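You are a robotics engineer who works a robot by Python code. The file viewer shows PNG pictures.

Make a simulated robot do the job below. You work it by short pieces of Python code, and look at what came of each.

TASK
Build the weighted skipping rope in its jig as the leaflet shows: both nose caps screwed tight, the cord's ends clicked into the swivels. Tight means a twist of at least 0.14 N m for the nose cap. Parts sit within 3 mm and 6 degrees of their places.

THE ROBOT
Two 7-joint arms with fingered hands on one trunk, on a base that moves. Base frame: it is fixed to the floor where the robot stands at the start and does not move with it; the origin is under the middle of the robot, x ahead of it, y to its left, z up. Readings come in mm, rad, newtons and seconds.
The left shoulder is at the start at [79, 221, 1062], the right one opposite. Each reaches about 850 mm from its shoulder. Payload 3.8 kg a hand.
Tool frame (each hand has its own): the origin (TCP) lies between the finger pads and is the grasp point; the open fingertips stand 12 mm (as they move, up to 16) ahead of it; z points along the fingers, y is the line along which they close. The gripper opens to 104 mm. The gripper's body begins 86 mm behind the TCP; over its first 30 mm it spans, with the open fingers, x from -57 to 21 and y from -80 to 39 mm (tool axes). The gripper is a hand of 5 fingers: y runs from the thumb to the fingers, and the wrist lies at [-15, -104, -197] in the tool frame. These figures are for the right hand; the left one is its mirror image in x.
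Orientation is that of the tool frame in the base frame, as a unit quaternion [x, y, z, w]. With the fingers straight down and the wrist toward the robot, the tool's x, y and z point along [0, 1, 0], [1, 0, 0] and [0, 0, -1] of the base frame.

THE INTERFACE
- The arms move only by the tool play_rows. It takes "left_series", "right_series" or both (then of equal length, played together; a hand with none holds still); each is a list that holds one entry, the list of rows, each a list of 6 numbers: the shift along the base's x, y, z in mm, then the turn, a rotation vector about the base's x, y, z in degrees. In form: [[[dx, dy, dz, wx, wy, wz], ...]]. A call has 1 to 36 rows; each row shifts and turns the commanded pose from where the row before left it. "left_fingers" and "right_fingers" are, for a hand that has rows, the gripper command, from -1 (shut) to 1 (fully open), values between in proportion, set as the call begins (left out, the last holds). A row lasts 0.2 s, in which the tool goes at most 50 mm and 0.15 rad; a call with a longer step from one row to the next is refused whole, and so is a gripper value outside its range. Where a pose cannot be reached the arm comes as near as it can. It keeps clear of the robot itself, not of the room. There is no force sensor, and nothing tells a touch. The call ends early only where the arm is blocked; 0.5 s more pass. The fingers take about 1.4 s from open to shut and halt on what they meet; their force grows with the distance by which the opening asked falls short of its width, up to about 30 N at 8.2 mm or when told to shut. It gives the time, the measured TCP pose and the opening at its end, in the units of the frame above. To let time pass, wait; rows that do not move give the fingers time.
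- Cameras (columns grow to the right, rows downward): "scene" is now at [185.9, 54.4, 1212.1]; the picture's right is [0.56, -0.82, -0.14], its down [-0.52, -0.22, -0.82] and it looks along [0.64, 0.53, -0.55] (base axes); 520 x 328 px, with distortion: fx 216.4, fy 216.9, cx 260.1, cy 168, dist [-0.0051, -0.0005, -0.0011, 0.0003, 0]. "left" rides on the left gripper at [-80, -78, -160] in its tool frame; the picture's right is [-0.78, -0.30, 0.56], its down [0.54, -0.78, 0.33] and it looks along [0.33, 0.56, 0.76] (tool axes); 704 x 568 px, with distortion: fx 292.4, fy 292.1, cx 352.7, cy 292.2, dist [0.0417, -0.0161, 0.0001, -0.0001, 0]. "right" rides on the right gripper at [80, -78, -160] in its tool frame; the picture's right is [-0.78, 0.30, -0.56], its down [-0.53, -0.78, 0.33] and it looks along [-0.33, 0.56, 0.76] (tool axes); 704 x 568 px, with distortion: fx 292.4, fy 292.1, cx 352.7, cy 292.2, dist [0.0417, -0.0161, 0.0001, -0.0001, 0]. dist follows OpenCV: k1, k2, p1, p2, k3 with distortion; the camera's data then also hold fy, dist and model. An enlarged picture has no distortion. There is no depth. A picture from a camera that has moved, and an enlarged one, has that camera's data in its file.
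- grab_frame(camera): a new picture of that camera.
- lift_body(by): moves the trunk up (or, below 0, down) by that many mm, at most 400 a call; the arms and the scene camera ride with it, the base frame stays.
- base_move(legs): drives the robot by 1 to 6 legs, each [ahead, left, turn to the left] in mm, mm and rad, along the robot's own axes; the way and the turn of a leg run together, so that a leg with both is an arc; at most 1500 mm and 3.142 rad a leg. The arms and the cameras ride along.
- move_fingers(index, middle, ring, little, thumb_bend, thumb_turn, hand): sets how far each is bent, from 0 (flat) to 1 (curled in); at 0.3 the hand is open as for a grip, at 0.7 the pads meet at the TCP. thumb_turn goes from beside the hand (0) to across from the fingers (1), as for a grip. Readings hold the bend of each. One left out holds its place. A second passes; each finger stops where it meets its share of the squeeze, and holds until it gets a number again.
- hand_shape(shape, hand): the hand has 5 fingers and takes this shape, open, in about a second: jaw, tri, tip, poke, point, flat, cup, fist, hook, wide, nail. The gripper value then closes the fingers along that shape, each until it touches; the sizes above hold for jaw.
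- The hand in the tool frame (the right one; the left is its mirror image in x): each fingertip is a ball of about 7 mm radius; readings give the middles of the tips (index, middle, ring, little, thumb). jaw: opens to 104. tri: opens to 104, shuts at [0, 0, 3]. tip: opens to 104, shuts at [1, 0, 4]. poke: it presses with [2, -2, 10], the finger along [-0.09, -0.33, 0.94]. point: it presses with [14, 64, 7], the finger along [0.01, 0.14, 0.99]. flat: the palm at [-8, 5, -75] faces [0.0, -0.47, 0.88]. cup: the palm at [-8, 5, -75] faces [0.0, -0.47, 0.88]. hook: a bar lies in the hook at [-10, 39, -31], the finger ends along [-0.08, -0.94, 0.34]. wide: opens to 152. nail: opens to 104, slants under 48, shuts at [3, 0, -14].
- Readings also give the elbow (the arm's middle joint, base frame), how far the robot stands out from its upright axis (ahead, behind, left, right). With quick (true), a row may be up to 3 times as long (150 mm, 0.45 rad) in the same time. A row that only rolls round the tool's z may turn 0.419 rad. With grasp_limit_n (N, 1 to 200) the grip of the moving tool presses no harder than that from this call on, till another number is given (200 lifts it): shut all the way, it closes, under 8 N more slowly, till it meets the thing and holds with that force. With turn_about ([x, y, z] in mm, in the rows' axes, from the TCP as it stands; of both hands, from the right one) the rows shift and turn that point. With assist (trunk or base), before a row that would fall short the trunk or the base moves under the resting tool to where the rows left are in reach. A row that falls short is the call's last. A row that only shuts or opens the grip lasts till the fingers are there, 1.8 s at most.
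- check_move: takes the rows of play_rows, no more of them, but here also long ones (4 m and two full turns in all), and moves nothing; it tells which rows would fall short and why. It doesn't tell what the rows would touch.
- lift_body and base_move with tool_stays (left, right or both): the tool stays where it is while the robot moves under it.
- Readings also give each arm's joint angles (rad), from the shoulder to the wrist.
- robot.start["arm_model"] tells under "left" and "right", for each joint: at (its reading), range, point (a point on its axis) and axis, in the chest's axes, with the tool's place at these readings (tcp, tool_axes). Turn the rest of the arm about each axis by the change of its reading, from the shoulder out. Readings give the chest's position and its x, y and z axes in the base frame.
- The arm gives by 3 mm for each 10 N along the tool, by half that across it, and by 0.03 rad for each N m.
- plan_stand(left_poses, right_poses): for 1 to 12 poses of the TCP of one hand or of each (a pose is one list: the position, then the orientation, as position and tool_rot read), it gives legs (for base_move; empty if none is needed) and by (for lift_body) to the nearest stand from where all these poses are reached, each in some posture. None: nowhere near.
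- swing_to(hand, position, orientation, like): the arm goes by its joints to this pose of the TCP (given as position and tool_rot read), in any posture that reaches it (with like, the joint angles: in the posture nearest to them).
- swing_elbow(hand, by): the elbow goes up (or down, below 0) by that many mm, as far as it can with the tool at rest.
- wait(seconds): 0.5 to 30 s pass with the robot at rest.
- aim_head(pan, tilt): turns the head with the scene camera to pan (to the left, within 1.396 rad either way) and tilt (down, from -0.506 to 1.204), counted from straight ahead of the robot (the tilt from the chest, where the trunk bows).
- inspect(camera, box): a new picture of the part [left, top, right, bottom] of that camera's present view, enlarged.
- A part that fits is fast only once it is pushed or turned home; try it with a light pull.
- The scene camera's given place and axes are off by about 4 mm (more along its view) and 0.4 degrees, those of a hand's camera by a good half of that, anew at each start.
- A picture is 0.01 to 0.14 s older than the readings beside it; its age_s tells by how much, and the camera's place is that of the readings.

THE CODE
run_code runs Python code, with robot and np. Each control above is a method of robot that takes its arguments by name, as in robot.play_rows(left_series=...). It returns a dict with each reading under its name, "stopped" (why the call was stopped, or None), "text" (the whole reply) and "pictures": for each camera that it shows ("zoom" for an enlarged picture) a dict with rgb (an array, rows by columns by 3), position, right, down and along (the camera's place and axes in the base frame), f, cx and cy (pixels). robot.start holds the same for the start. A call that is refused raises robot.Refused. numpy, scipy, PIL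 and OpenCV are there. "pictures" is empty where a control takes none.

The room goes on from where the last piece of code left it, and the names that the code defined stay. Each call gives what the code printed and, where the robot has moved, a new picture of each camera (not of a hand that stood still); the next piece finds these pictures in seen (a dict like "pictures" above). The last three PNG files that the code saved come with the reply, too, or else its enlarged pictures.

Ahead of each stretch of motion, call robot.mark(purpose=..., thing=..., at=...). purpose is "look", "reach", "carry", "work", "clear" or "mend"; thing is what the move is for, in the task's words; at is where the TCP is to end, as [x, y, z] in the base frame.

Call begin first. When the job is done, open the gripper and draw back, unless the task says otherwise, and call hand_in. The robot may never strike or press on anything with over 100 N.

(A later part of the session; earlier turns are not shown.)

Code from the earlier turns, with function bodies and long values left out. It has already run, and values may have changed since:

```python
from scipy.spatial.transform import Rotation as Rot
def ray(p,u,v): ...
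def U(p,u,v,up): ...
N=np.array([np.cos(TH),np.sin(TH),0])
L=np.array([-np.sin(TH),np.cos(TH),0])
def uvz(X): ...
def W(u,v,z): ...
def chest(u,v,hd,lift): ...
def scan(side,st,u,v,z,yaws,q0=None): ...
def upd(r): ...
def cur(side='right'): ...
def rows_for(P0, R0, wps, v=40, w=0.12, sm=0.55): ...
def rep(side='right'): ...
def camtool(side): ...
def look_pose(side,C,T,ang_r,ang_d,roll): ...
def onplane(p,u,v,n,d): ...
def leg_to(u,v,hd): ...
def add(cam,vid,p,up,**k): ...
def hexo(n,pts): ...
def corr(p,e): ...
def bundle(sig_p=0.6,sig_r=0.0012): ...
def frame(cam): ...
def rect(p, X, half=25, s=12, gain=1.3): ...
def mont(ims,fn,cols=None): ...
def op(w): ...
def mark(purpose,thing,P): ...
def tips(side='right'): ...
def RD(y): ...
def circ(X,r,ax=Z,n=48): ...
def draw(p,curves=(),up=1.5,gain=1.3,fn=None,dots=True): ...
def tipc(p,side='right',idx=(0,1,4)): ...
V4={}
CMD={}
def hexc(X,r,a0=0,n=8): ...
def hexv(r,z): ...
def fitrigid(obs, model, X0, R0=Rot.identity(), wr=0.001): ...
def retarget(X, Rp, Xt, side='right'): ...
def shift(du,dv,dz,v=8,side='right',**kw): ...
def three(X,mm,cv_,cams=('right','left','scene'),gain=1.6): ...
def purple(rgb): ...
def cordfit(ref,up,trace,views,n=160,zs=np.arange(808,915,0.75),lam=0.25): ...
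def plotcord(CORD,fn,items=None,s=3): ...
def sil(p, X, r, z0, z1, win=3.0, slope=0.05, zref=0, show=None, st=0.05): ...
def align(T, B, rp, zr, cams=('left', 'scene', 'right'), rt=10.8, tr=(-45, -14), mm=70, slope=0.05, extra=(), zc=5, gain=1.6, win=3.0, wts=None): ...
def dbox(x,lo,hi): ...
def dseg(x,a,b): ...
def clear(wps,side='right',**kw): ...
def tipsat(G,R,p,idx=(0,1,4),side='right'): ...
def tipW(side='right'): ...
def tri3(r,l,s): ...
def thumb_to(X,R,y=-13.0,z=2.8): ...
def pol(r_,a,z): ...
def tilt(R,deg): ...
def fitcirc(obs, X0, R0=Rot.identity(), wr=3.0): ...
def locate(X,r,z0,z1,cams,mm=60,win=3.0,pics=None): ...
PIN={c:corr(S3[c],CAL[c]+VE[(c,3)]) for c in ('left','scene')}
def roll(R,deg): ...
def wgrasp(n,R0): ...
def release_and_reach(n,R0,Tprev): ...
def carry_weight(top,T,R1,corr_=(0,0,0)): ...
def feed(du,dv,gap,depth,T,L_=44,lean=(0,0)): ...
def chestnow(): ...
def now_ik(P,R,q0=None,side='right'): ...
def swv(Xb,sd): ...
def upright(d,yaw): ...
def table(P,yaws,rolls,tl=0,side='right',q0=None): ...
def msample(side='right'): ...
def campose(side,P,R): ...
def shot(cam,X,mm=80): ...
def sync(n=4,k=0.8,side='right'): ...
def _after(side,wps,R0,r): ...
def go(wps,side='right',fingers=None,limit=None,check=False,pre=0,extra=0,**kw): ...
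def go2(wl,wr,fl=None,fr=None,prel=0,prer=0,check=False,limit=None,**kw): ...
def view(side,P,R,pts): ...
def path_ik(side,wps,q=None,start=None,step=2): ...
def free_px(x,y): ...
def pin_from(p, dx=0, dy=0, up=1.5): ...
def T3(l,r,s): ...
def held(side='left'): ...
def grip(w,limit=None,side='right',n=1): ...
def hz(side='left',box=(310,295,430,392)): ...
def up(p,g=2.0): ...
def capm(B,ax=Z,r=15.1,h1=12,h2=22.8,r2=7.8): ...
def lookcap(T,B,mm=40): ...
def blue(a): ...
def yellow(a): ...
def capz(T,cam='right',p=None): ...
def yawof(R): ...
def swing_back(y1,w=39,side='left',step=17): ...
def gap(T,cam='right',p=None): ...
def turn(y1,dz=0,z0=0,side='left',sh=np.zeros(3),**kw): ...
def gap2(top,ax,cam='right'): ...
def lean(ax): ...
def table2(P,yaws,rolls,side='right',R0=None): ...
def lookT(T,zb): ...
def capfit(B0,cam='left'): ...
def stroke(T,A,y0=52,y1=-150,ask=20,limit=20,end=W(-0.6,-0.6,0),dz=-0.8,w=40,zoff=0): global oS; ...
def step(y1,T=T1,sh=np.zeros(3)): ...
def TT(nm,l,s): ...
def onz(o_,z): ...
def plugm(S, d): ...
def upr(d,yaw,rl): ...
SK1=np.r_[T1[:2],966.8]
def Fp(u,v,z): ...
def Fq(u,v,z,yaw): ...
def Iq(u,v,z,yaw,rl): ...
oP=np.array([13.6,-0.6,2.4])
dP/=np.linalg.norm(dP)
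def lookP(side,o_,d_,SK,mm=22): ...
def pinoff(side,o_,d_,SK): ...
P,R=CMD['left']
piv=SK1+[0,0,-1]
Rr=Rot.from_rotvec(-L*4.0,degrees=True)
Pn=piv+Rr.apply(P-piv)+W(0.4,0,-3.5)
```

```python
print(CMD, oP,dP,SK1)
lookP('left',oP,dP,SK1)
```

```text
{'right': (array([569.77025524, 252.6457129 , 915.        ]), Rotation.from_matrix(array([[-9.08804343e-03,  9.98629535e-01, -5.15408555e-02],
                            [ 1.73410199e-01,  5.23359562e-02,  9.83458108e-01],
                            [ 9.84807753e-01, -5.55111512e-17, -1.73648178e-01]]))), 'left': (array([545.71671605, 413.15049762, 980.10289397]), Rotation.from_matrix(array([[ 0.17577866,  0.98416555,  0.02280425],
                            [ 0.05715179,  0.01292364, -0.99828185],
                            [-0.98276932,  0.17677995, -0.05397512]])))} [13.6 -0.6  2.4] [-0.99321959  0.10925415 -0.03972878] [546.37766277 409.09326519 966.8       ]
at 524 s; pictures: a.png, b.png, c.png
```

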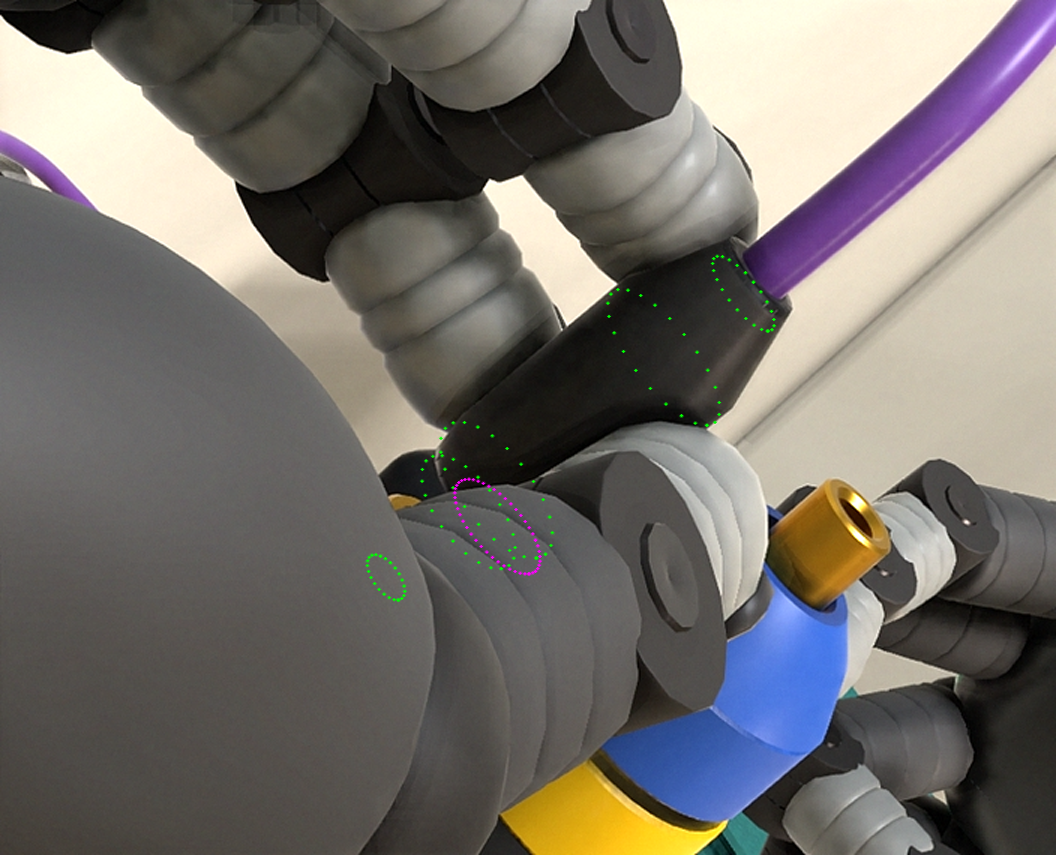

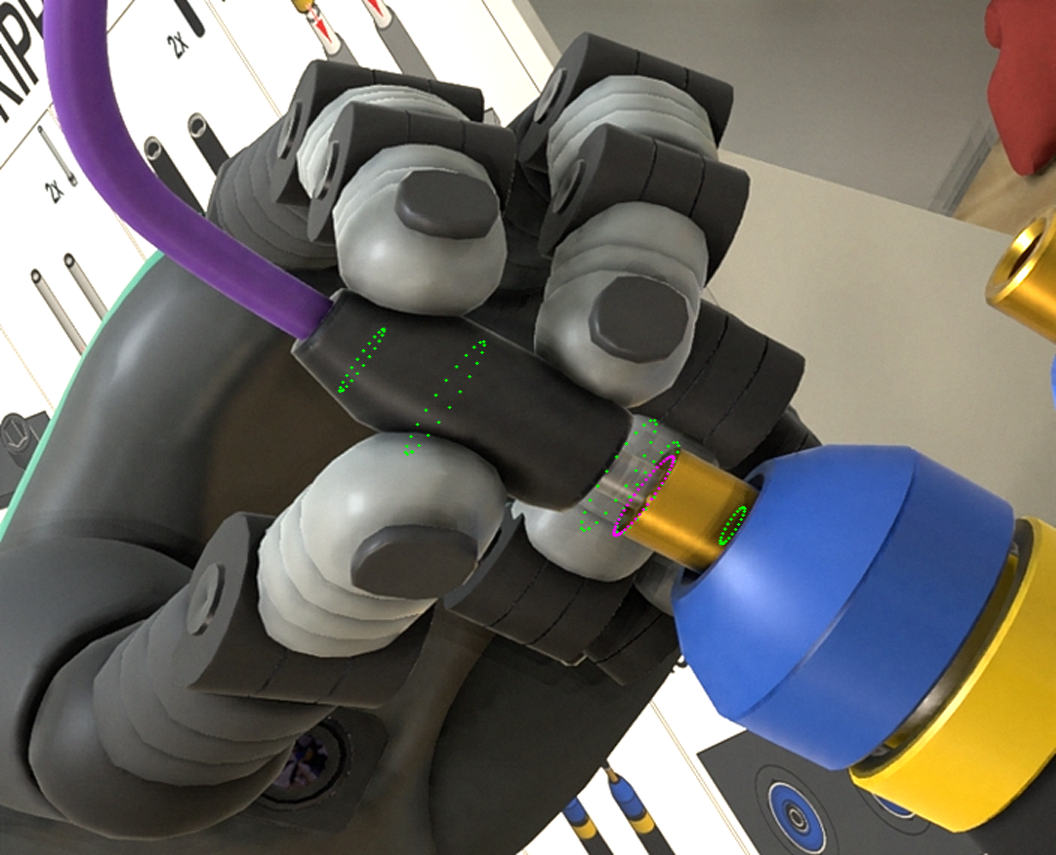

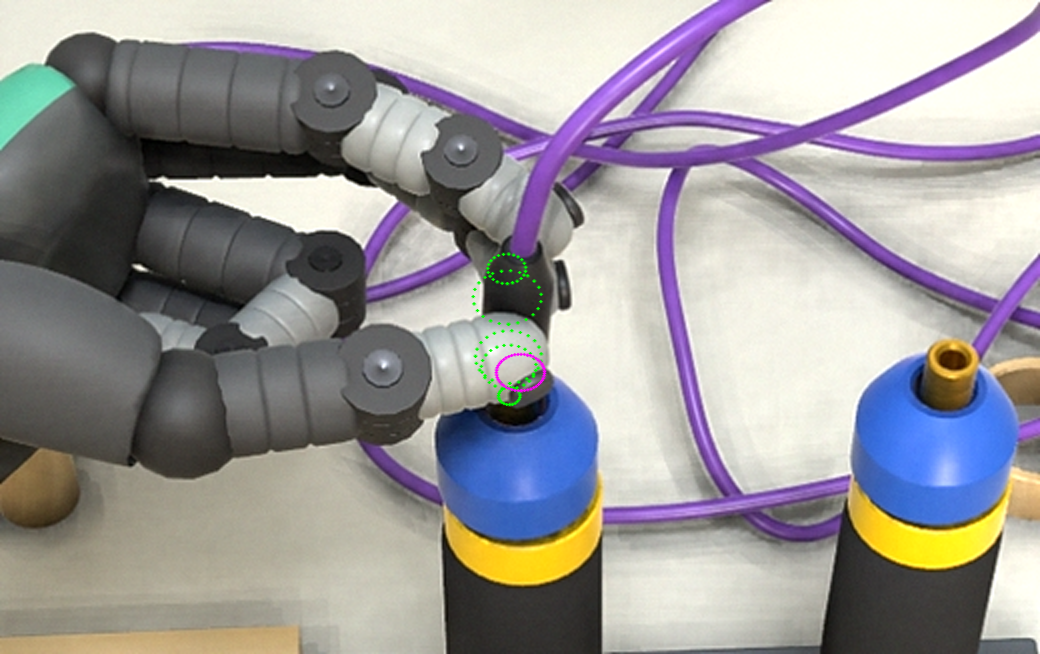

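```python
P,R=CMD['left']; print(uvz(P), uvz(cur('left')[0]))
P2=P+[0,0,-4]
mark('work','cord end into the swivel',P2)
go([(P2,None,10)],side='left',extra=1); rep('left'); tips('left')
lookP('left',oP,dP,SK1)
```

```text
[624.7 279.8 980.1] [622.1 277.9 984.7]
left t 524.8 uvz [623.  278.2 981.3] yaw -11.7 zaxis [-0.195 -0.98  -0.045] open 7.9 q [ 0.11  0.54 -0.42  1.9   2.05 -0.6  -0.1 ]
  read-cmd [-1.6 -1.6  5.2] [-0.48 -0.42  0.41]
left t 524.8 uvz [623.  278.2 981.3] yaw -11.7 zaxis [-0.195 -0.98  -0.045] open 7.9 q [ 0.11  0.54 -0.42  1.9   2.05 -0.6  -0.1 ]
tri 7.9 [[-10.5, 13.3, 4.5], [8.5, 11.4, 2.5], [24.5, -3.7, -65.9], [36.3, -5.7, -71.0], [-0.7, -9.8, 3.0]] [0.65, 0.67, 1.0, 1.0, 0.68, 1.0]
at 526 s; pictures: scene, a.png, b.png, c.png
```

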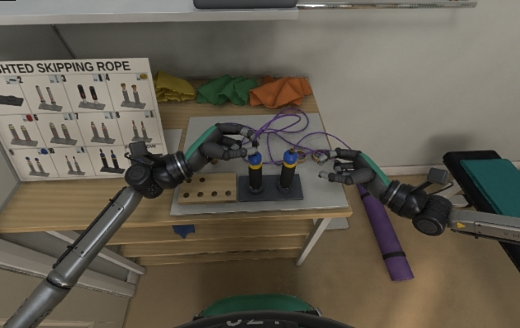

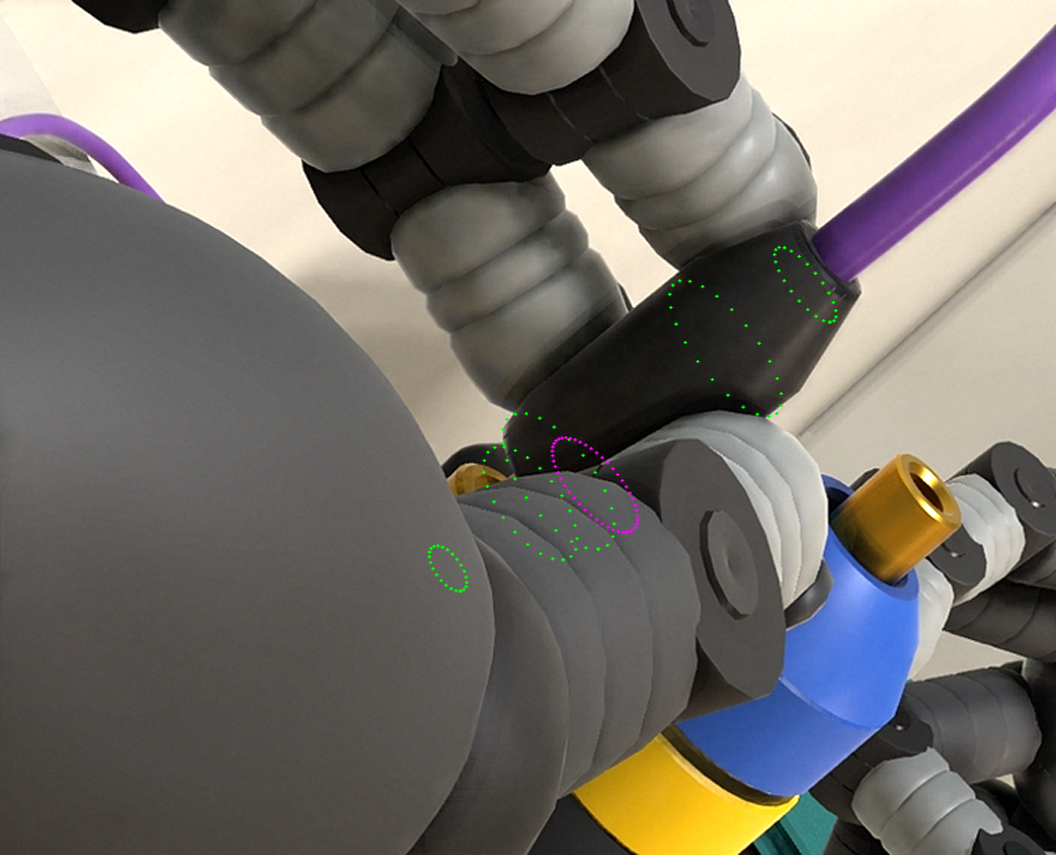

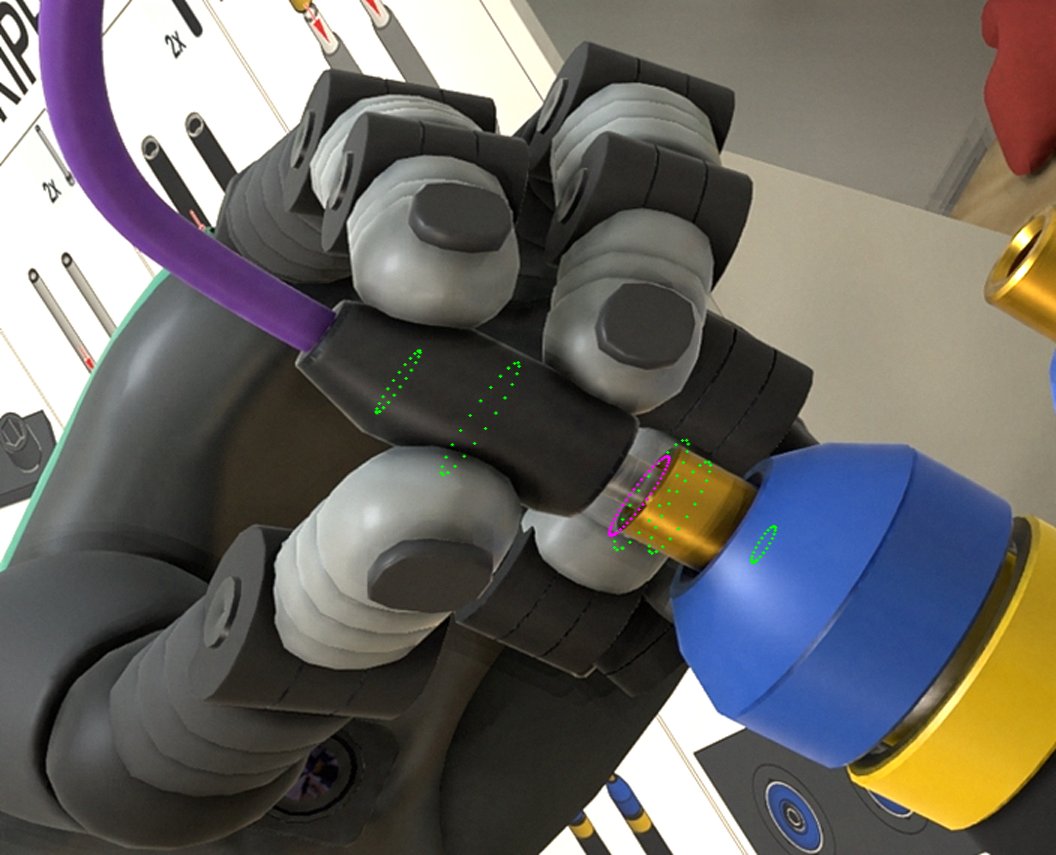

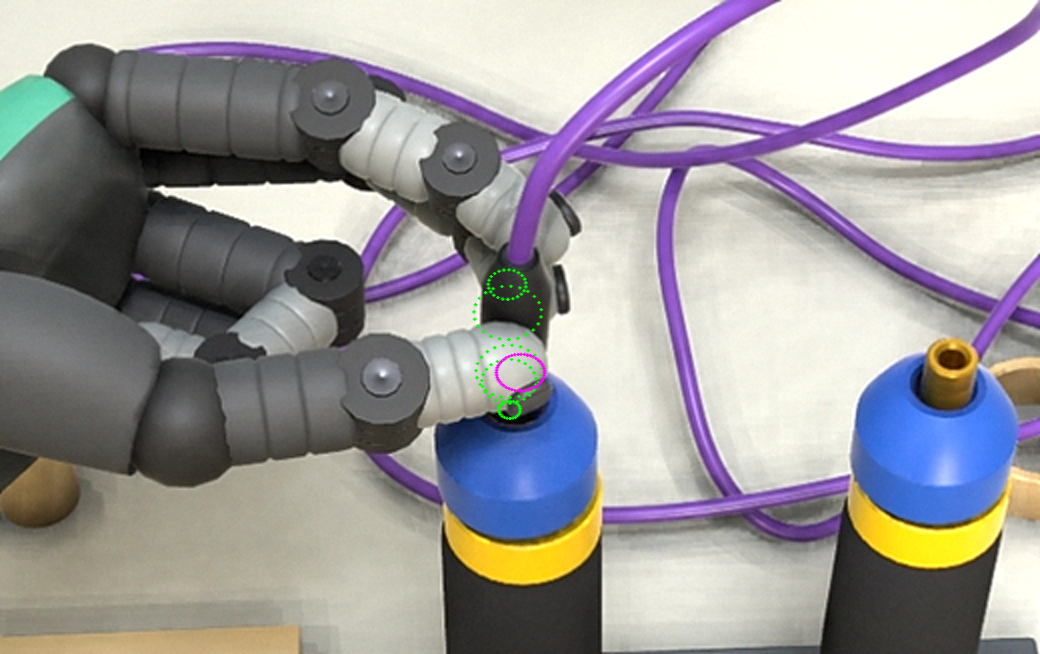

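```python
P,R=CMD['left']
P2=P+[0,0,-4]
mark('work','cord end into the swivel',P2)
go([(P2,None,10)],side='left',extra=1); rep('left'); tips('left')
lookP('left',oP,dP,SK1)
```

```text
left t 526.4 uvz [622.5 279.5 980.4] yaw -11.6 zaxis [-0.192 -0.98  -0.044] open 7.7 q [ 0.11  0.53 -0.41  1.89  2.05 -0.61 -0.11]
  read-cmd [-2.1 -0.3  8.3] [-0.55 -0.59  0.57]
left t 526.4 uvz [622.5 279.5 980.4] yaw -11.6 zaxis [-0.192 -0.98  -0.044] open 7.7 q [ 0.11  0.53 -0.41  1.89  2.05 -0.61 -0.11]
tri 7.7 [[-8.7, 14.0, 4.8], [8.5, 11.4, 2.5], [24.5, -3.7, -65.9], [36.3, -5.7, -71.0], [-1.1, -9.2, 3.0]] [0.64, 0.67, 1.0, 1.0, 0.68, 1.0]
at 527 s; pictures: scene, a.png, b.png, c.png
```

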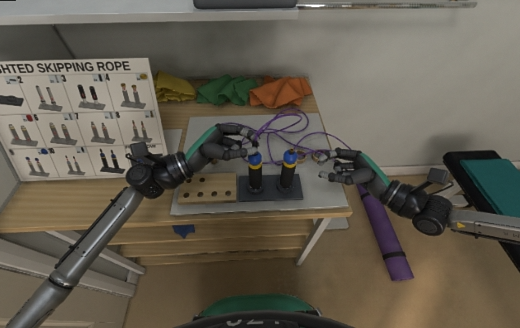

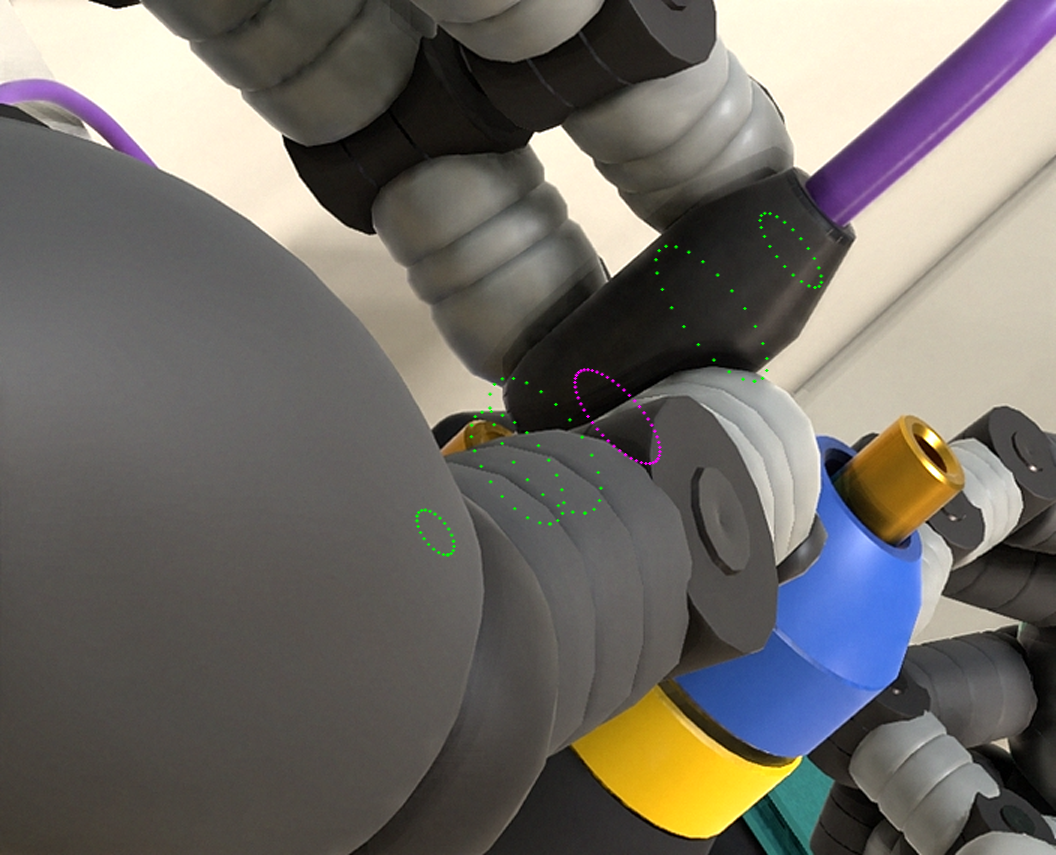

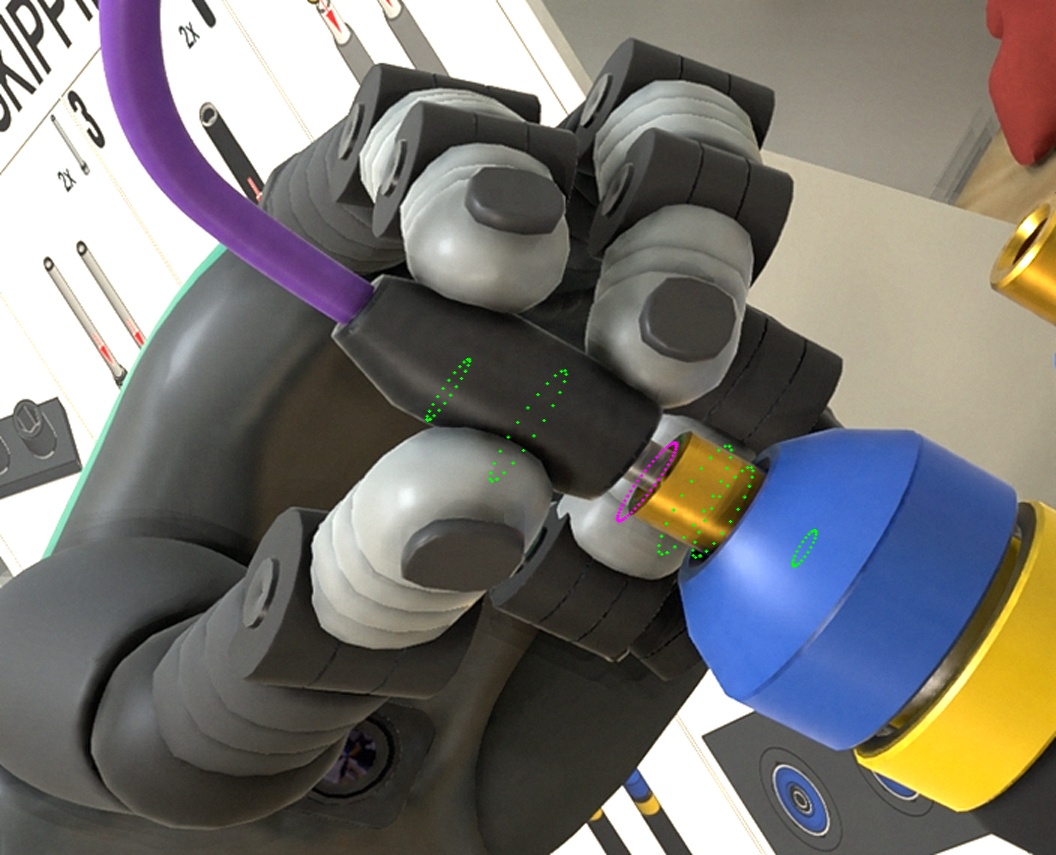

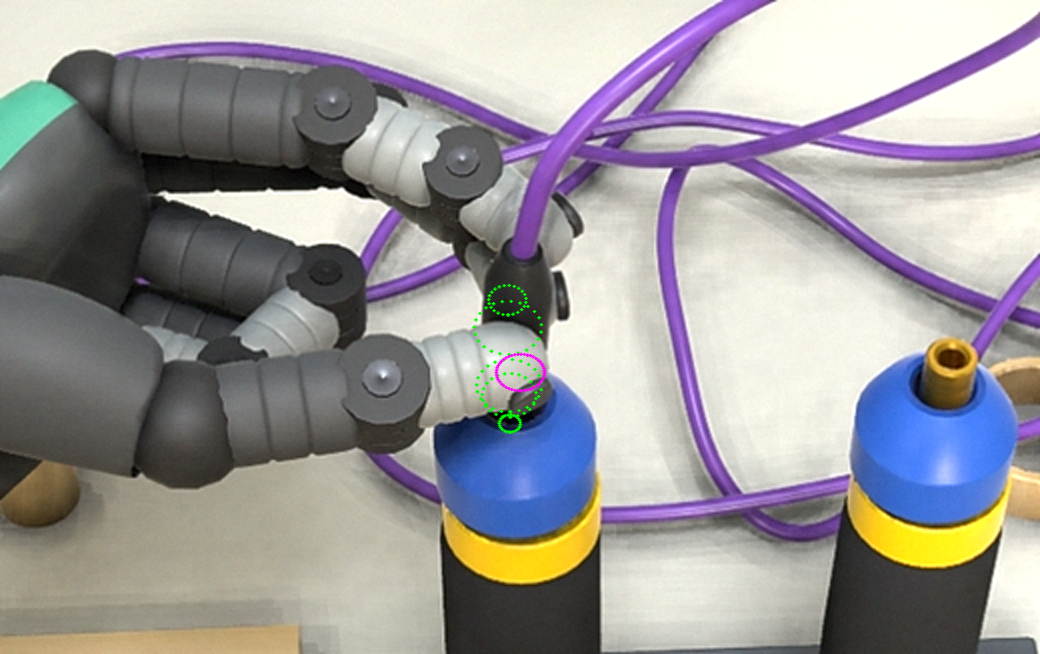

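```python
p=shot('right',SK1+[0,0,3],10); draw(p,[],1.5,2.0,fn='a.png')
z=robot.inspect(camera='scene',box=[70,135,135,180])['pictures']['zoom']
from PIL import Image
Image.fromarray(z['rgb']).resize((z['rgb'].shape[1]*2,z['rgb'].shape[0]*2),Image.LANCZOS).save('b.png')
r=robot.grab_frame(camera='right')['pictures']['right']; Image.fromarray(r['rgb']).resize((1408,1136),Image.LANCZOS).save('c.png')
import os; print(sorted(os.listdir('.')))
```

```text
['.link', '.mark', '.new', '.shown', 'a.png', 'b.png', 'c.png', 'now.json', 'pics', 'printed.txt']
at 527 s; pictures: a.png, b.png, c.png
```

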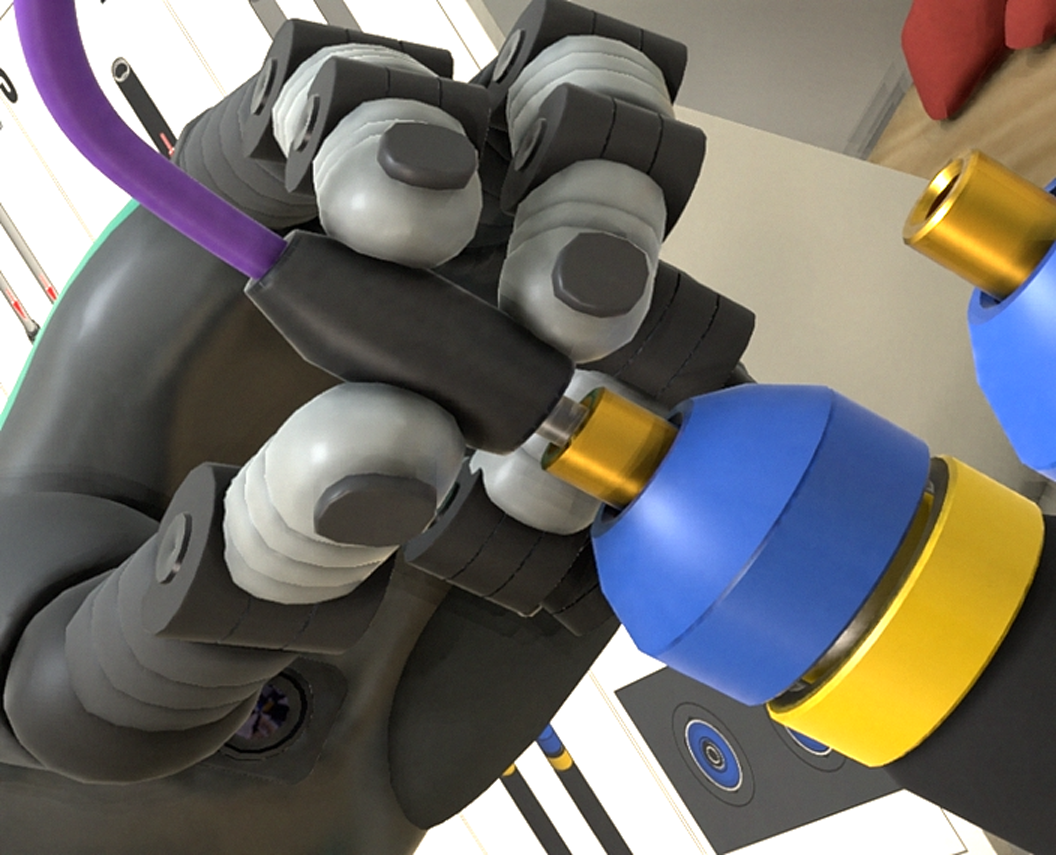

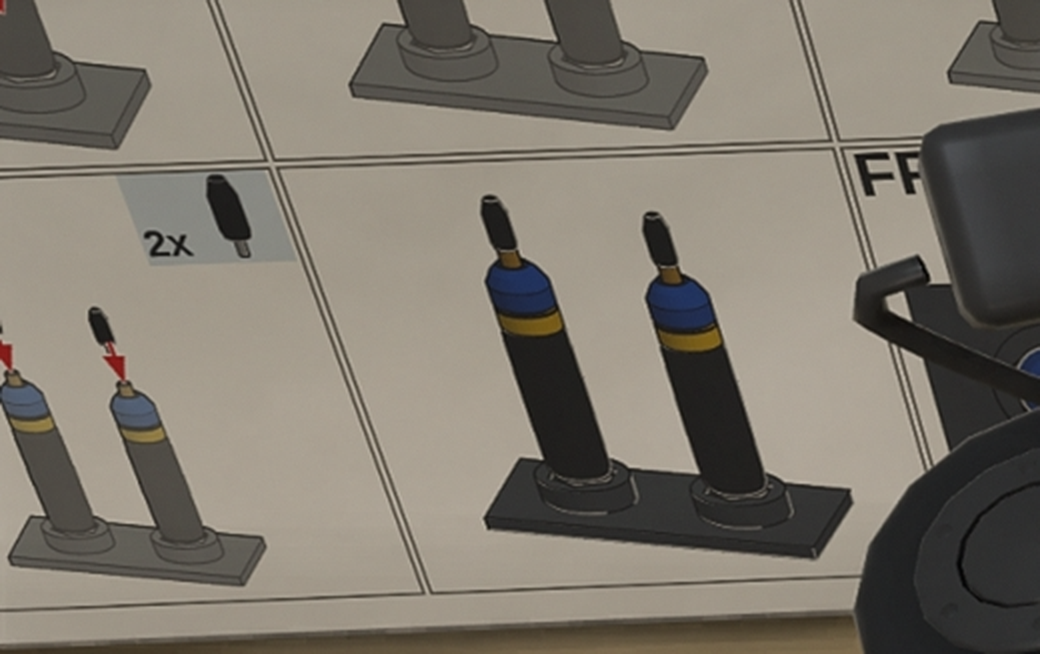

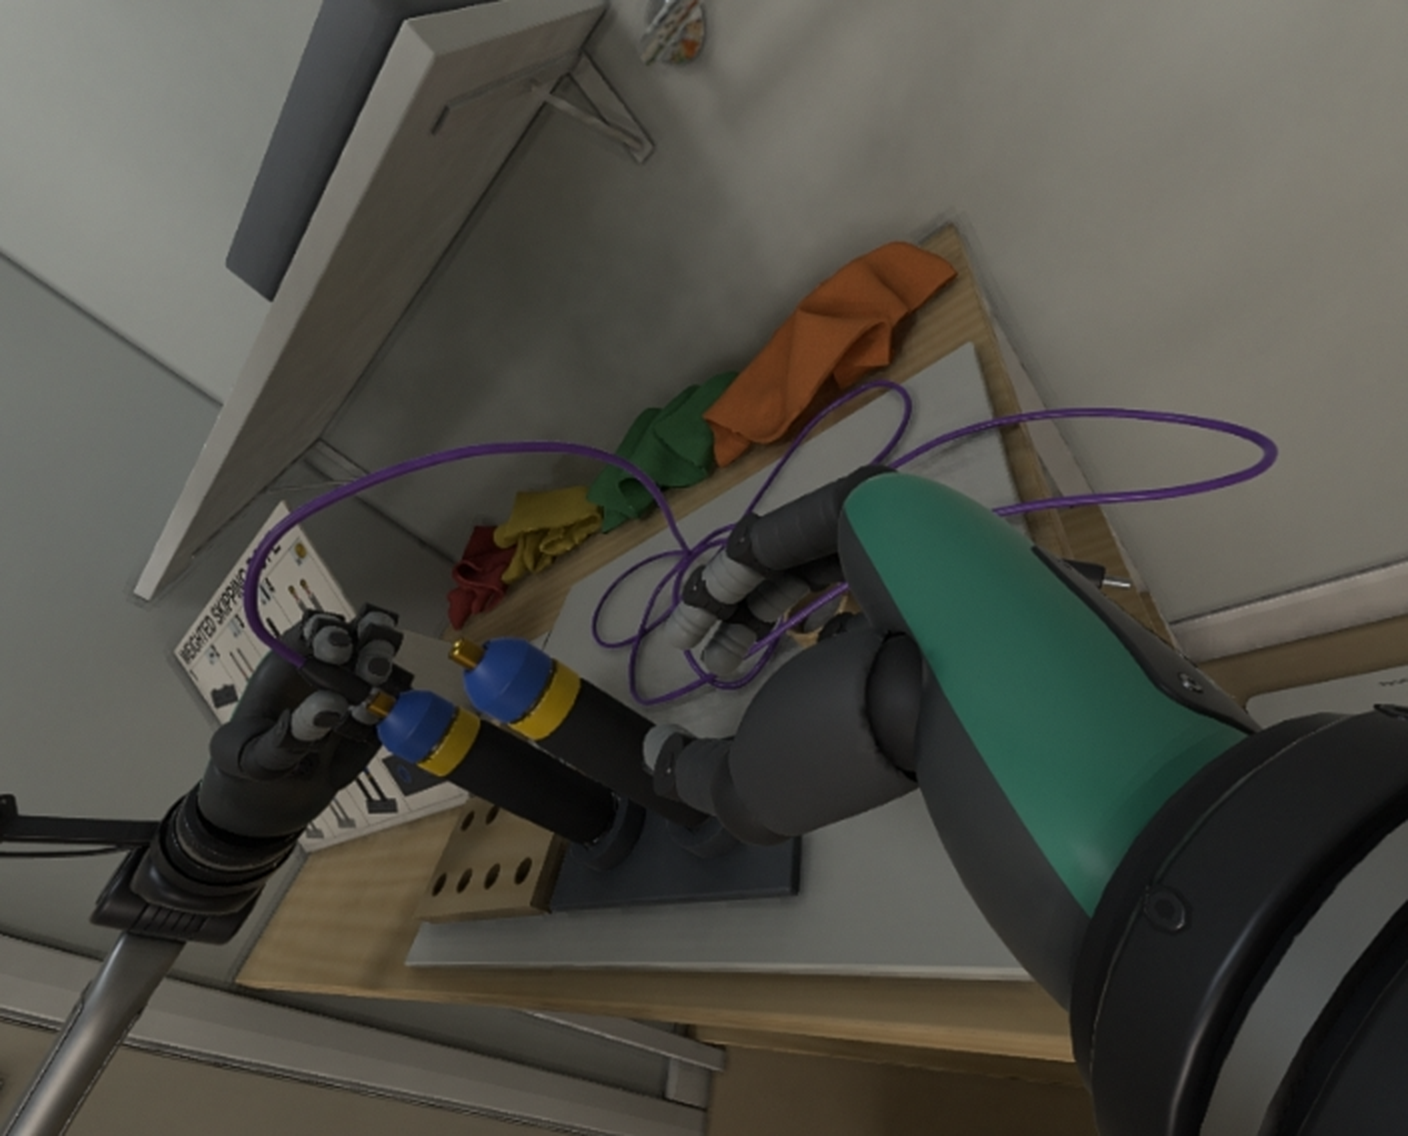

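```python
for c,fn in zip(('left','right','scene'),'abc'):
    p=shot(c,SK1+[0,0,14],16); V4[c]=p; draw(p,[],1.5 if c!='scene' else 2,3.0,fn=fn+'.png')
```

```text
at 527 s; pictures: a.png, b.png, c.png
```

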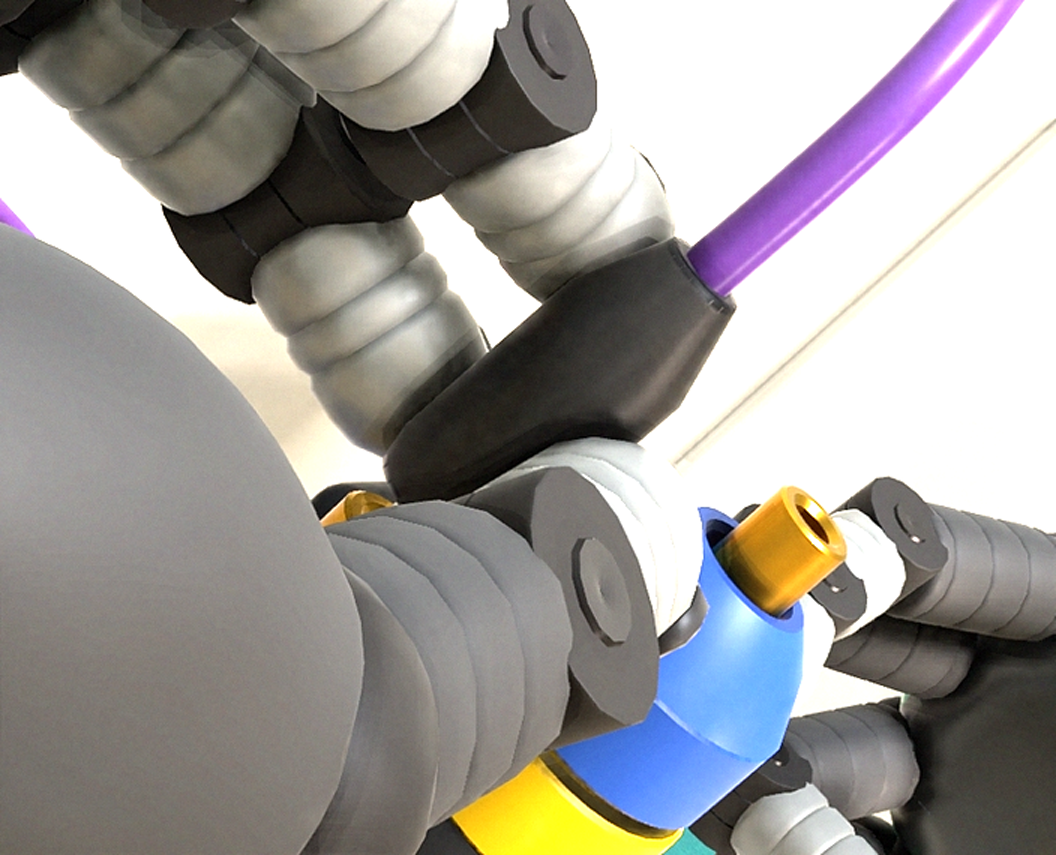

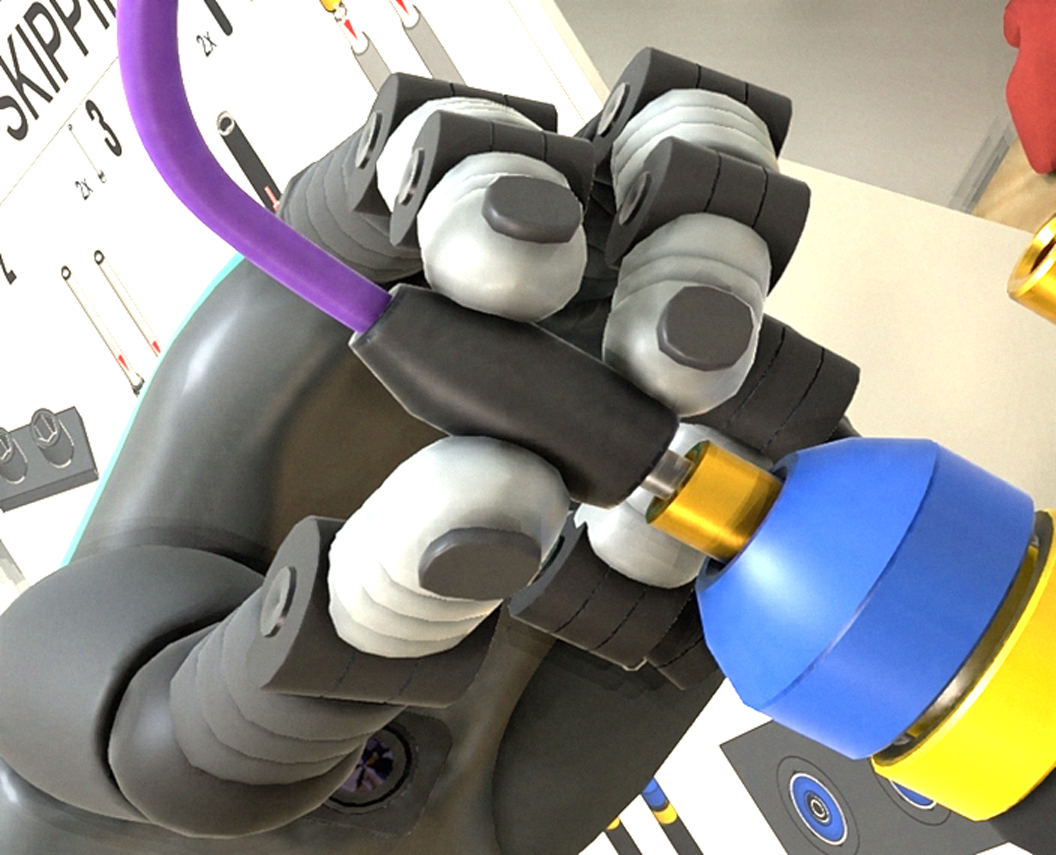

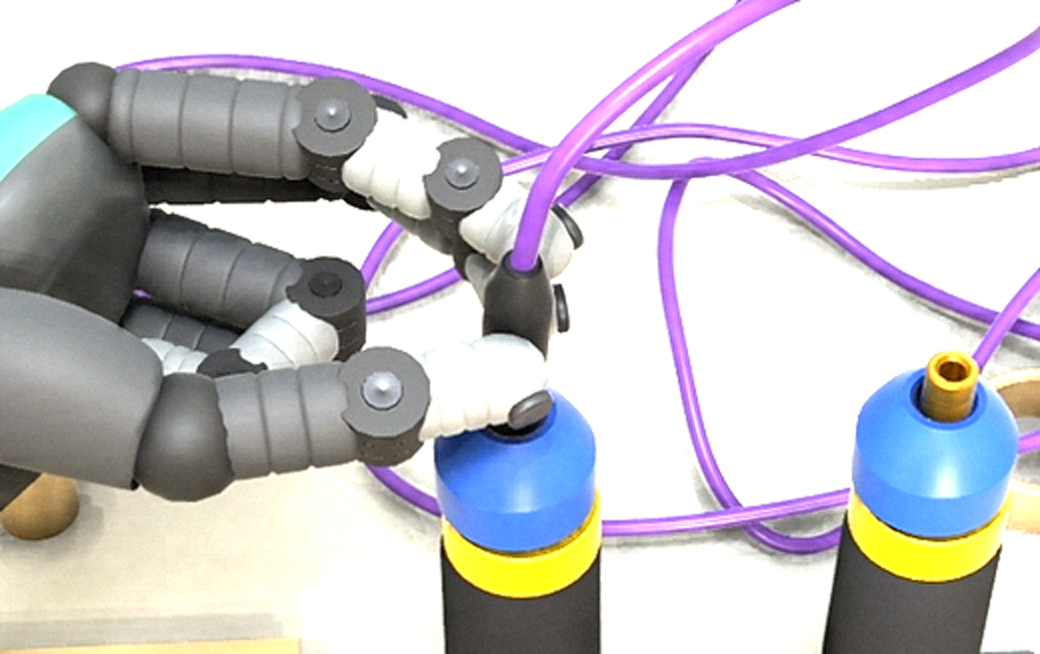

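```python
X,e=T3(None,(373,311),(523,265)); print('rear',uvz(X),e)
def onv(o,v):
    O,d=ray(*o); t=(v-uvz(O)[1])/(d@L); return O+t*d
def onu(o,u):
    O,d=ray(*o); t=(u-uvz(O)[0])/(d@N); return O+t*d
for nm,q in (('rear',(373,311)),('sh',(648,464)),('sock',(677,483)),('sockbase',(748,521)),('capmid',(845,582)),('capbot',(950,632))):
    print(nm,uvz(onv(U(V4['right'],*q,1.5),275.7)))
for nm,q,z in (('rear',(523,265),997.5),('body',(516,310),989),('captop',(516,418),958.5),('capw',(515.5,470),946),('ringw',(522,540),932)):
    print(nm,uvz(onz(U(V4['scene'],*q,2),z)))
print(uvz(V4['right']['position']),uvz(V4['scene']['position']),uvz(V4['left']['position']))
P,R=CMD['left']
for nm,q in (('rear',(705,273)),('sock',(380,520))):
    O,d=ray(*U(V4['left'],*q,1.5)); O=R.inv().apply(O-P); d=R.inv().apply(d)
    for zz in (2,3,4): print(nm,zz,(O+d*(zz-O[2])/d[2]).round(1))
```

```text
rear [625.6 274.6 997.7] [0.6, 0.6]
rear [626.6 275.7 998. ]
sh [626.  275.7 969.4]
sock [625.6 275.7 966.1]
sockbase [625.6 275.7 958.2]
capmid [624.7 275.7 946.6]
capbot [625.2 275.7 934.4]
rear [624.9 274.8 997.5]
body [622.3 276.2 989. ]
captop [623.3 276.6 958.5]
capw [621.1 276.9 946. ]
ringw [615.2 276.  932. ]
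[ 512.    -6.8 1020.8] [ 320.8  283.7 1318. ] [ 569.1  452.1 1047. ]
rear 2 [-17.9   4.6   2. ]
rear 3 [-17.5   5.1   3. ]
rear 4 [-17.1   5.6   4. ]
sock 2 [14.4  1.2  2. ]
sock 3 [14.9  1.7  3. ]
sock 4 [15.5  2.2  4. ]
at 527 s; pictures: none, as the robot has not moved
```

```python
P,R=CMD['left']
P2=P+W(-0.8,0.8,-3.5)-W(0,0,0)
mark('work','cord end into the swivel',P2)
go([(P2,None,10)],side='left',fingers=-1.,limit=32,pre=3,extra=0); tips('left')
for c,fn in zip(('left','right','scene'),'abc'):
    p=shot(c,SK1+[0,0,14],16); V4[c]=p; draw(p,[(circ(SK1,4.6),1)] if c!='left' else [],1.5 if c!='scene' else 2,2.2,fn=fn+'.png')
```

```text
left t 528.5 uvz [621.4 279.8 975.6] yaw -11.7 zaxis [-0.194 -0.98  -0.048] open 4.2 q [ 0.1   0.52 -0.41  1.88  2.05 -0.61 -0.12]
  read-cmd [-2.5 -0.8  7. ] [-0.32 -0.47  0.48]
tri 4.2 [[-9.2, 12.8, 4.2], [8.5, 11.5, 4.1], [25.5, -4.7, -65.0], [36.3, -5.7, -71.0], [-3.7, -8.2, 2.9]] [0.64, 0.68, 1.0, 1.0, 0.69, 1.0]
at 529 s; pictures: scene, left, a.png, b.png, c.png
```

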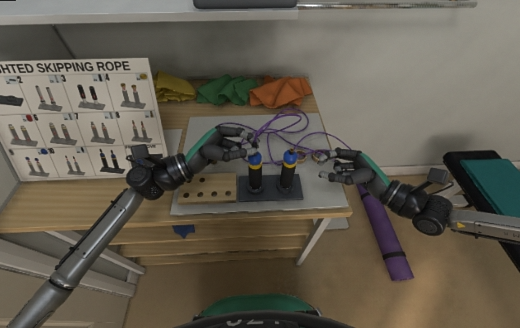

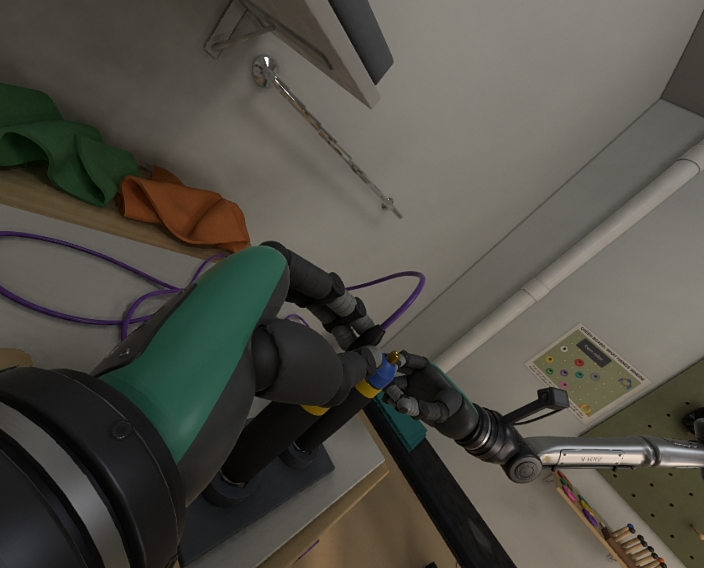

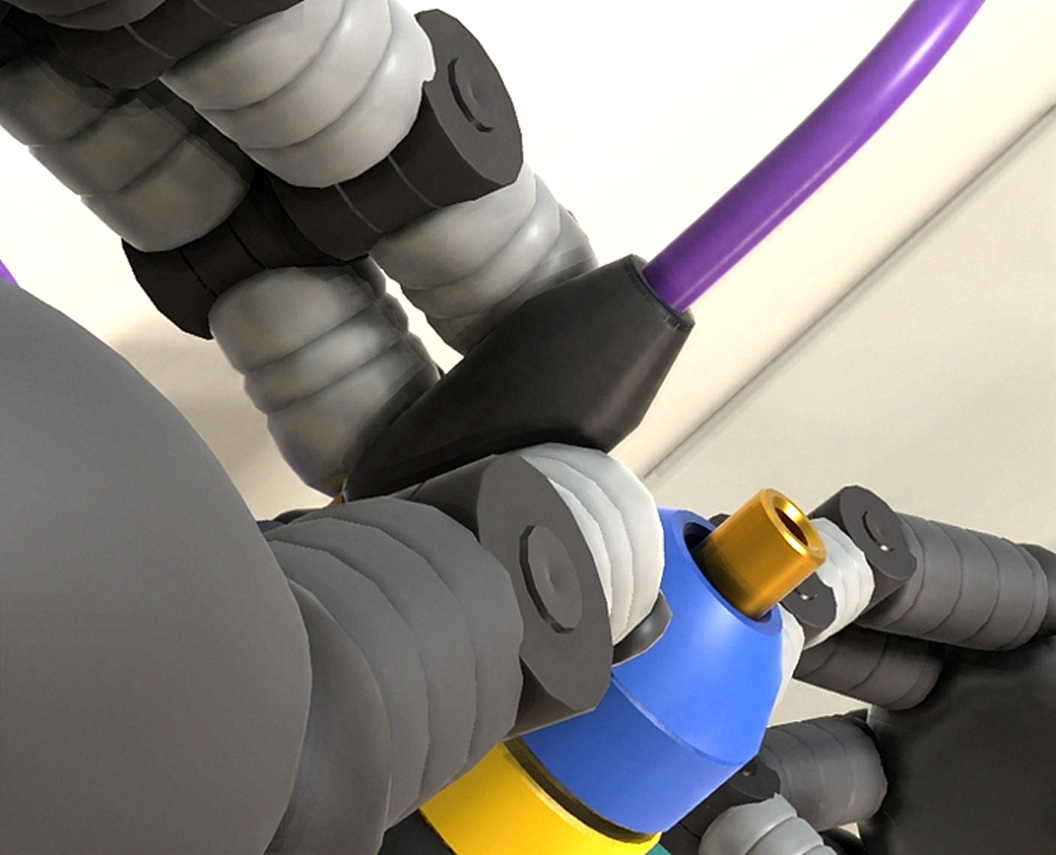

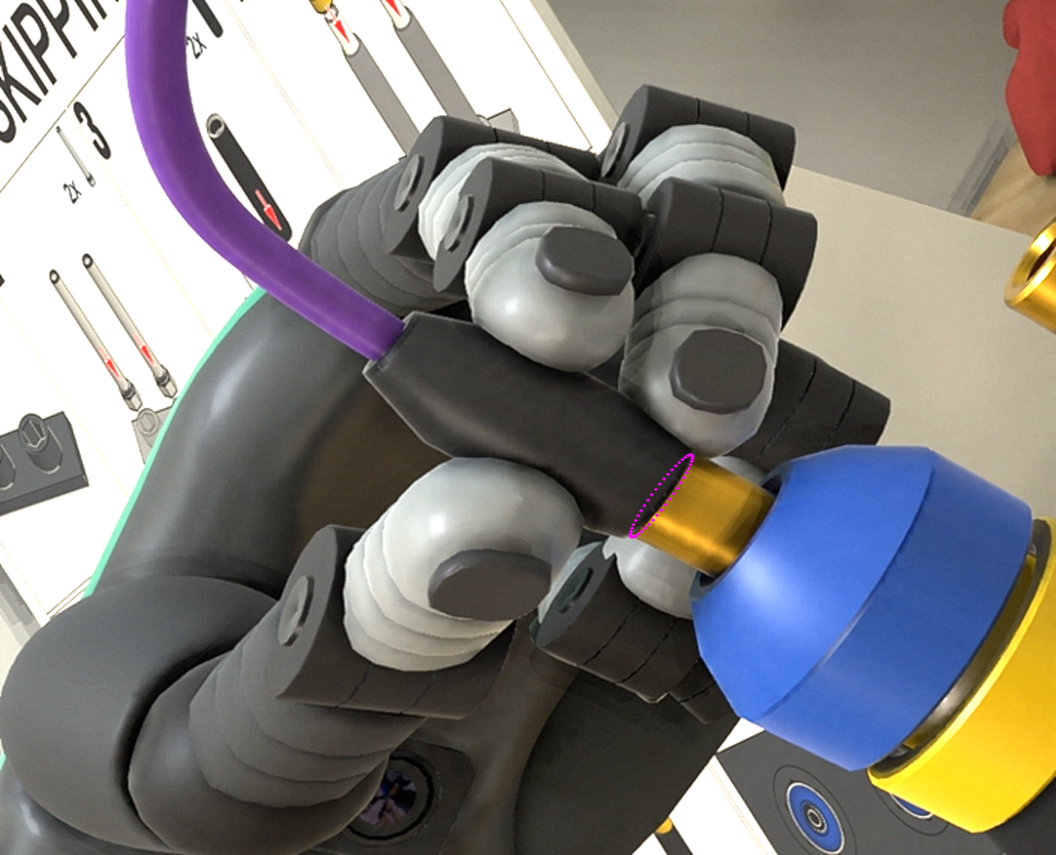

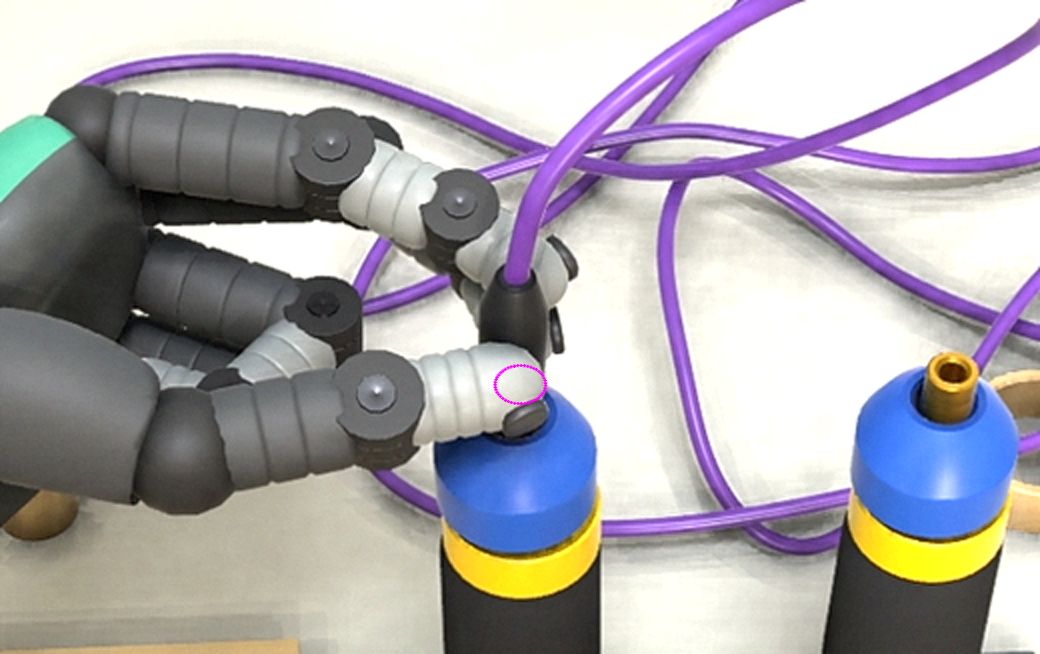

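```python
P,R=CMD['left']
P2=P+[0,0,9.5]
mark('work','light pull on the cord end',P2)
go([(P2,None,10)],side='left',limit=18); tips('left')
for c,fn in zip(('right','scene'),'bc'):
    p=shot(c,SK1+[0,0,14],16); V4[c]=p; draw(p,[(circ(SK1,4.6),1)] if c!='left' else [],1.5 if c!='scene' else 2,2.2,fn=fn+'.png')
```

```text
left t 530.0 uvz [622.8 280.  978.9] yaw -11.8 zaxis [-0.194 -0.979 -0.055] open 3.1 q [ 0.11  0.54 -0.42  1.9   2.04 -0.6  -0.09]
  read-cmd [-1.  -0.6  0.8] [0.08 0.05 0.47]
tri 3.1 [[-10.0, 11.5, 5.1], [7.5, 9.0, 4.0], [25.5, -4.7, -65.0], [36.3, -5.7, -71.0], [-2.5, -10.3, 2.5]] [0.64, 0.67, 1.0, 1.0, 0.69, 1.0]
at 530 s; pictures: scene, left, b.png, c.png
```

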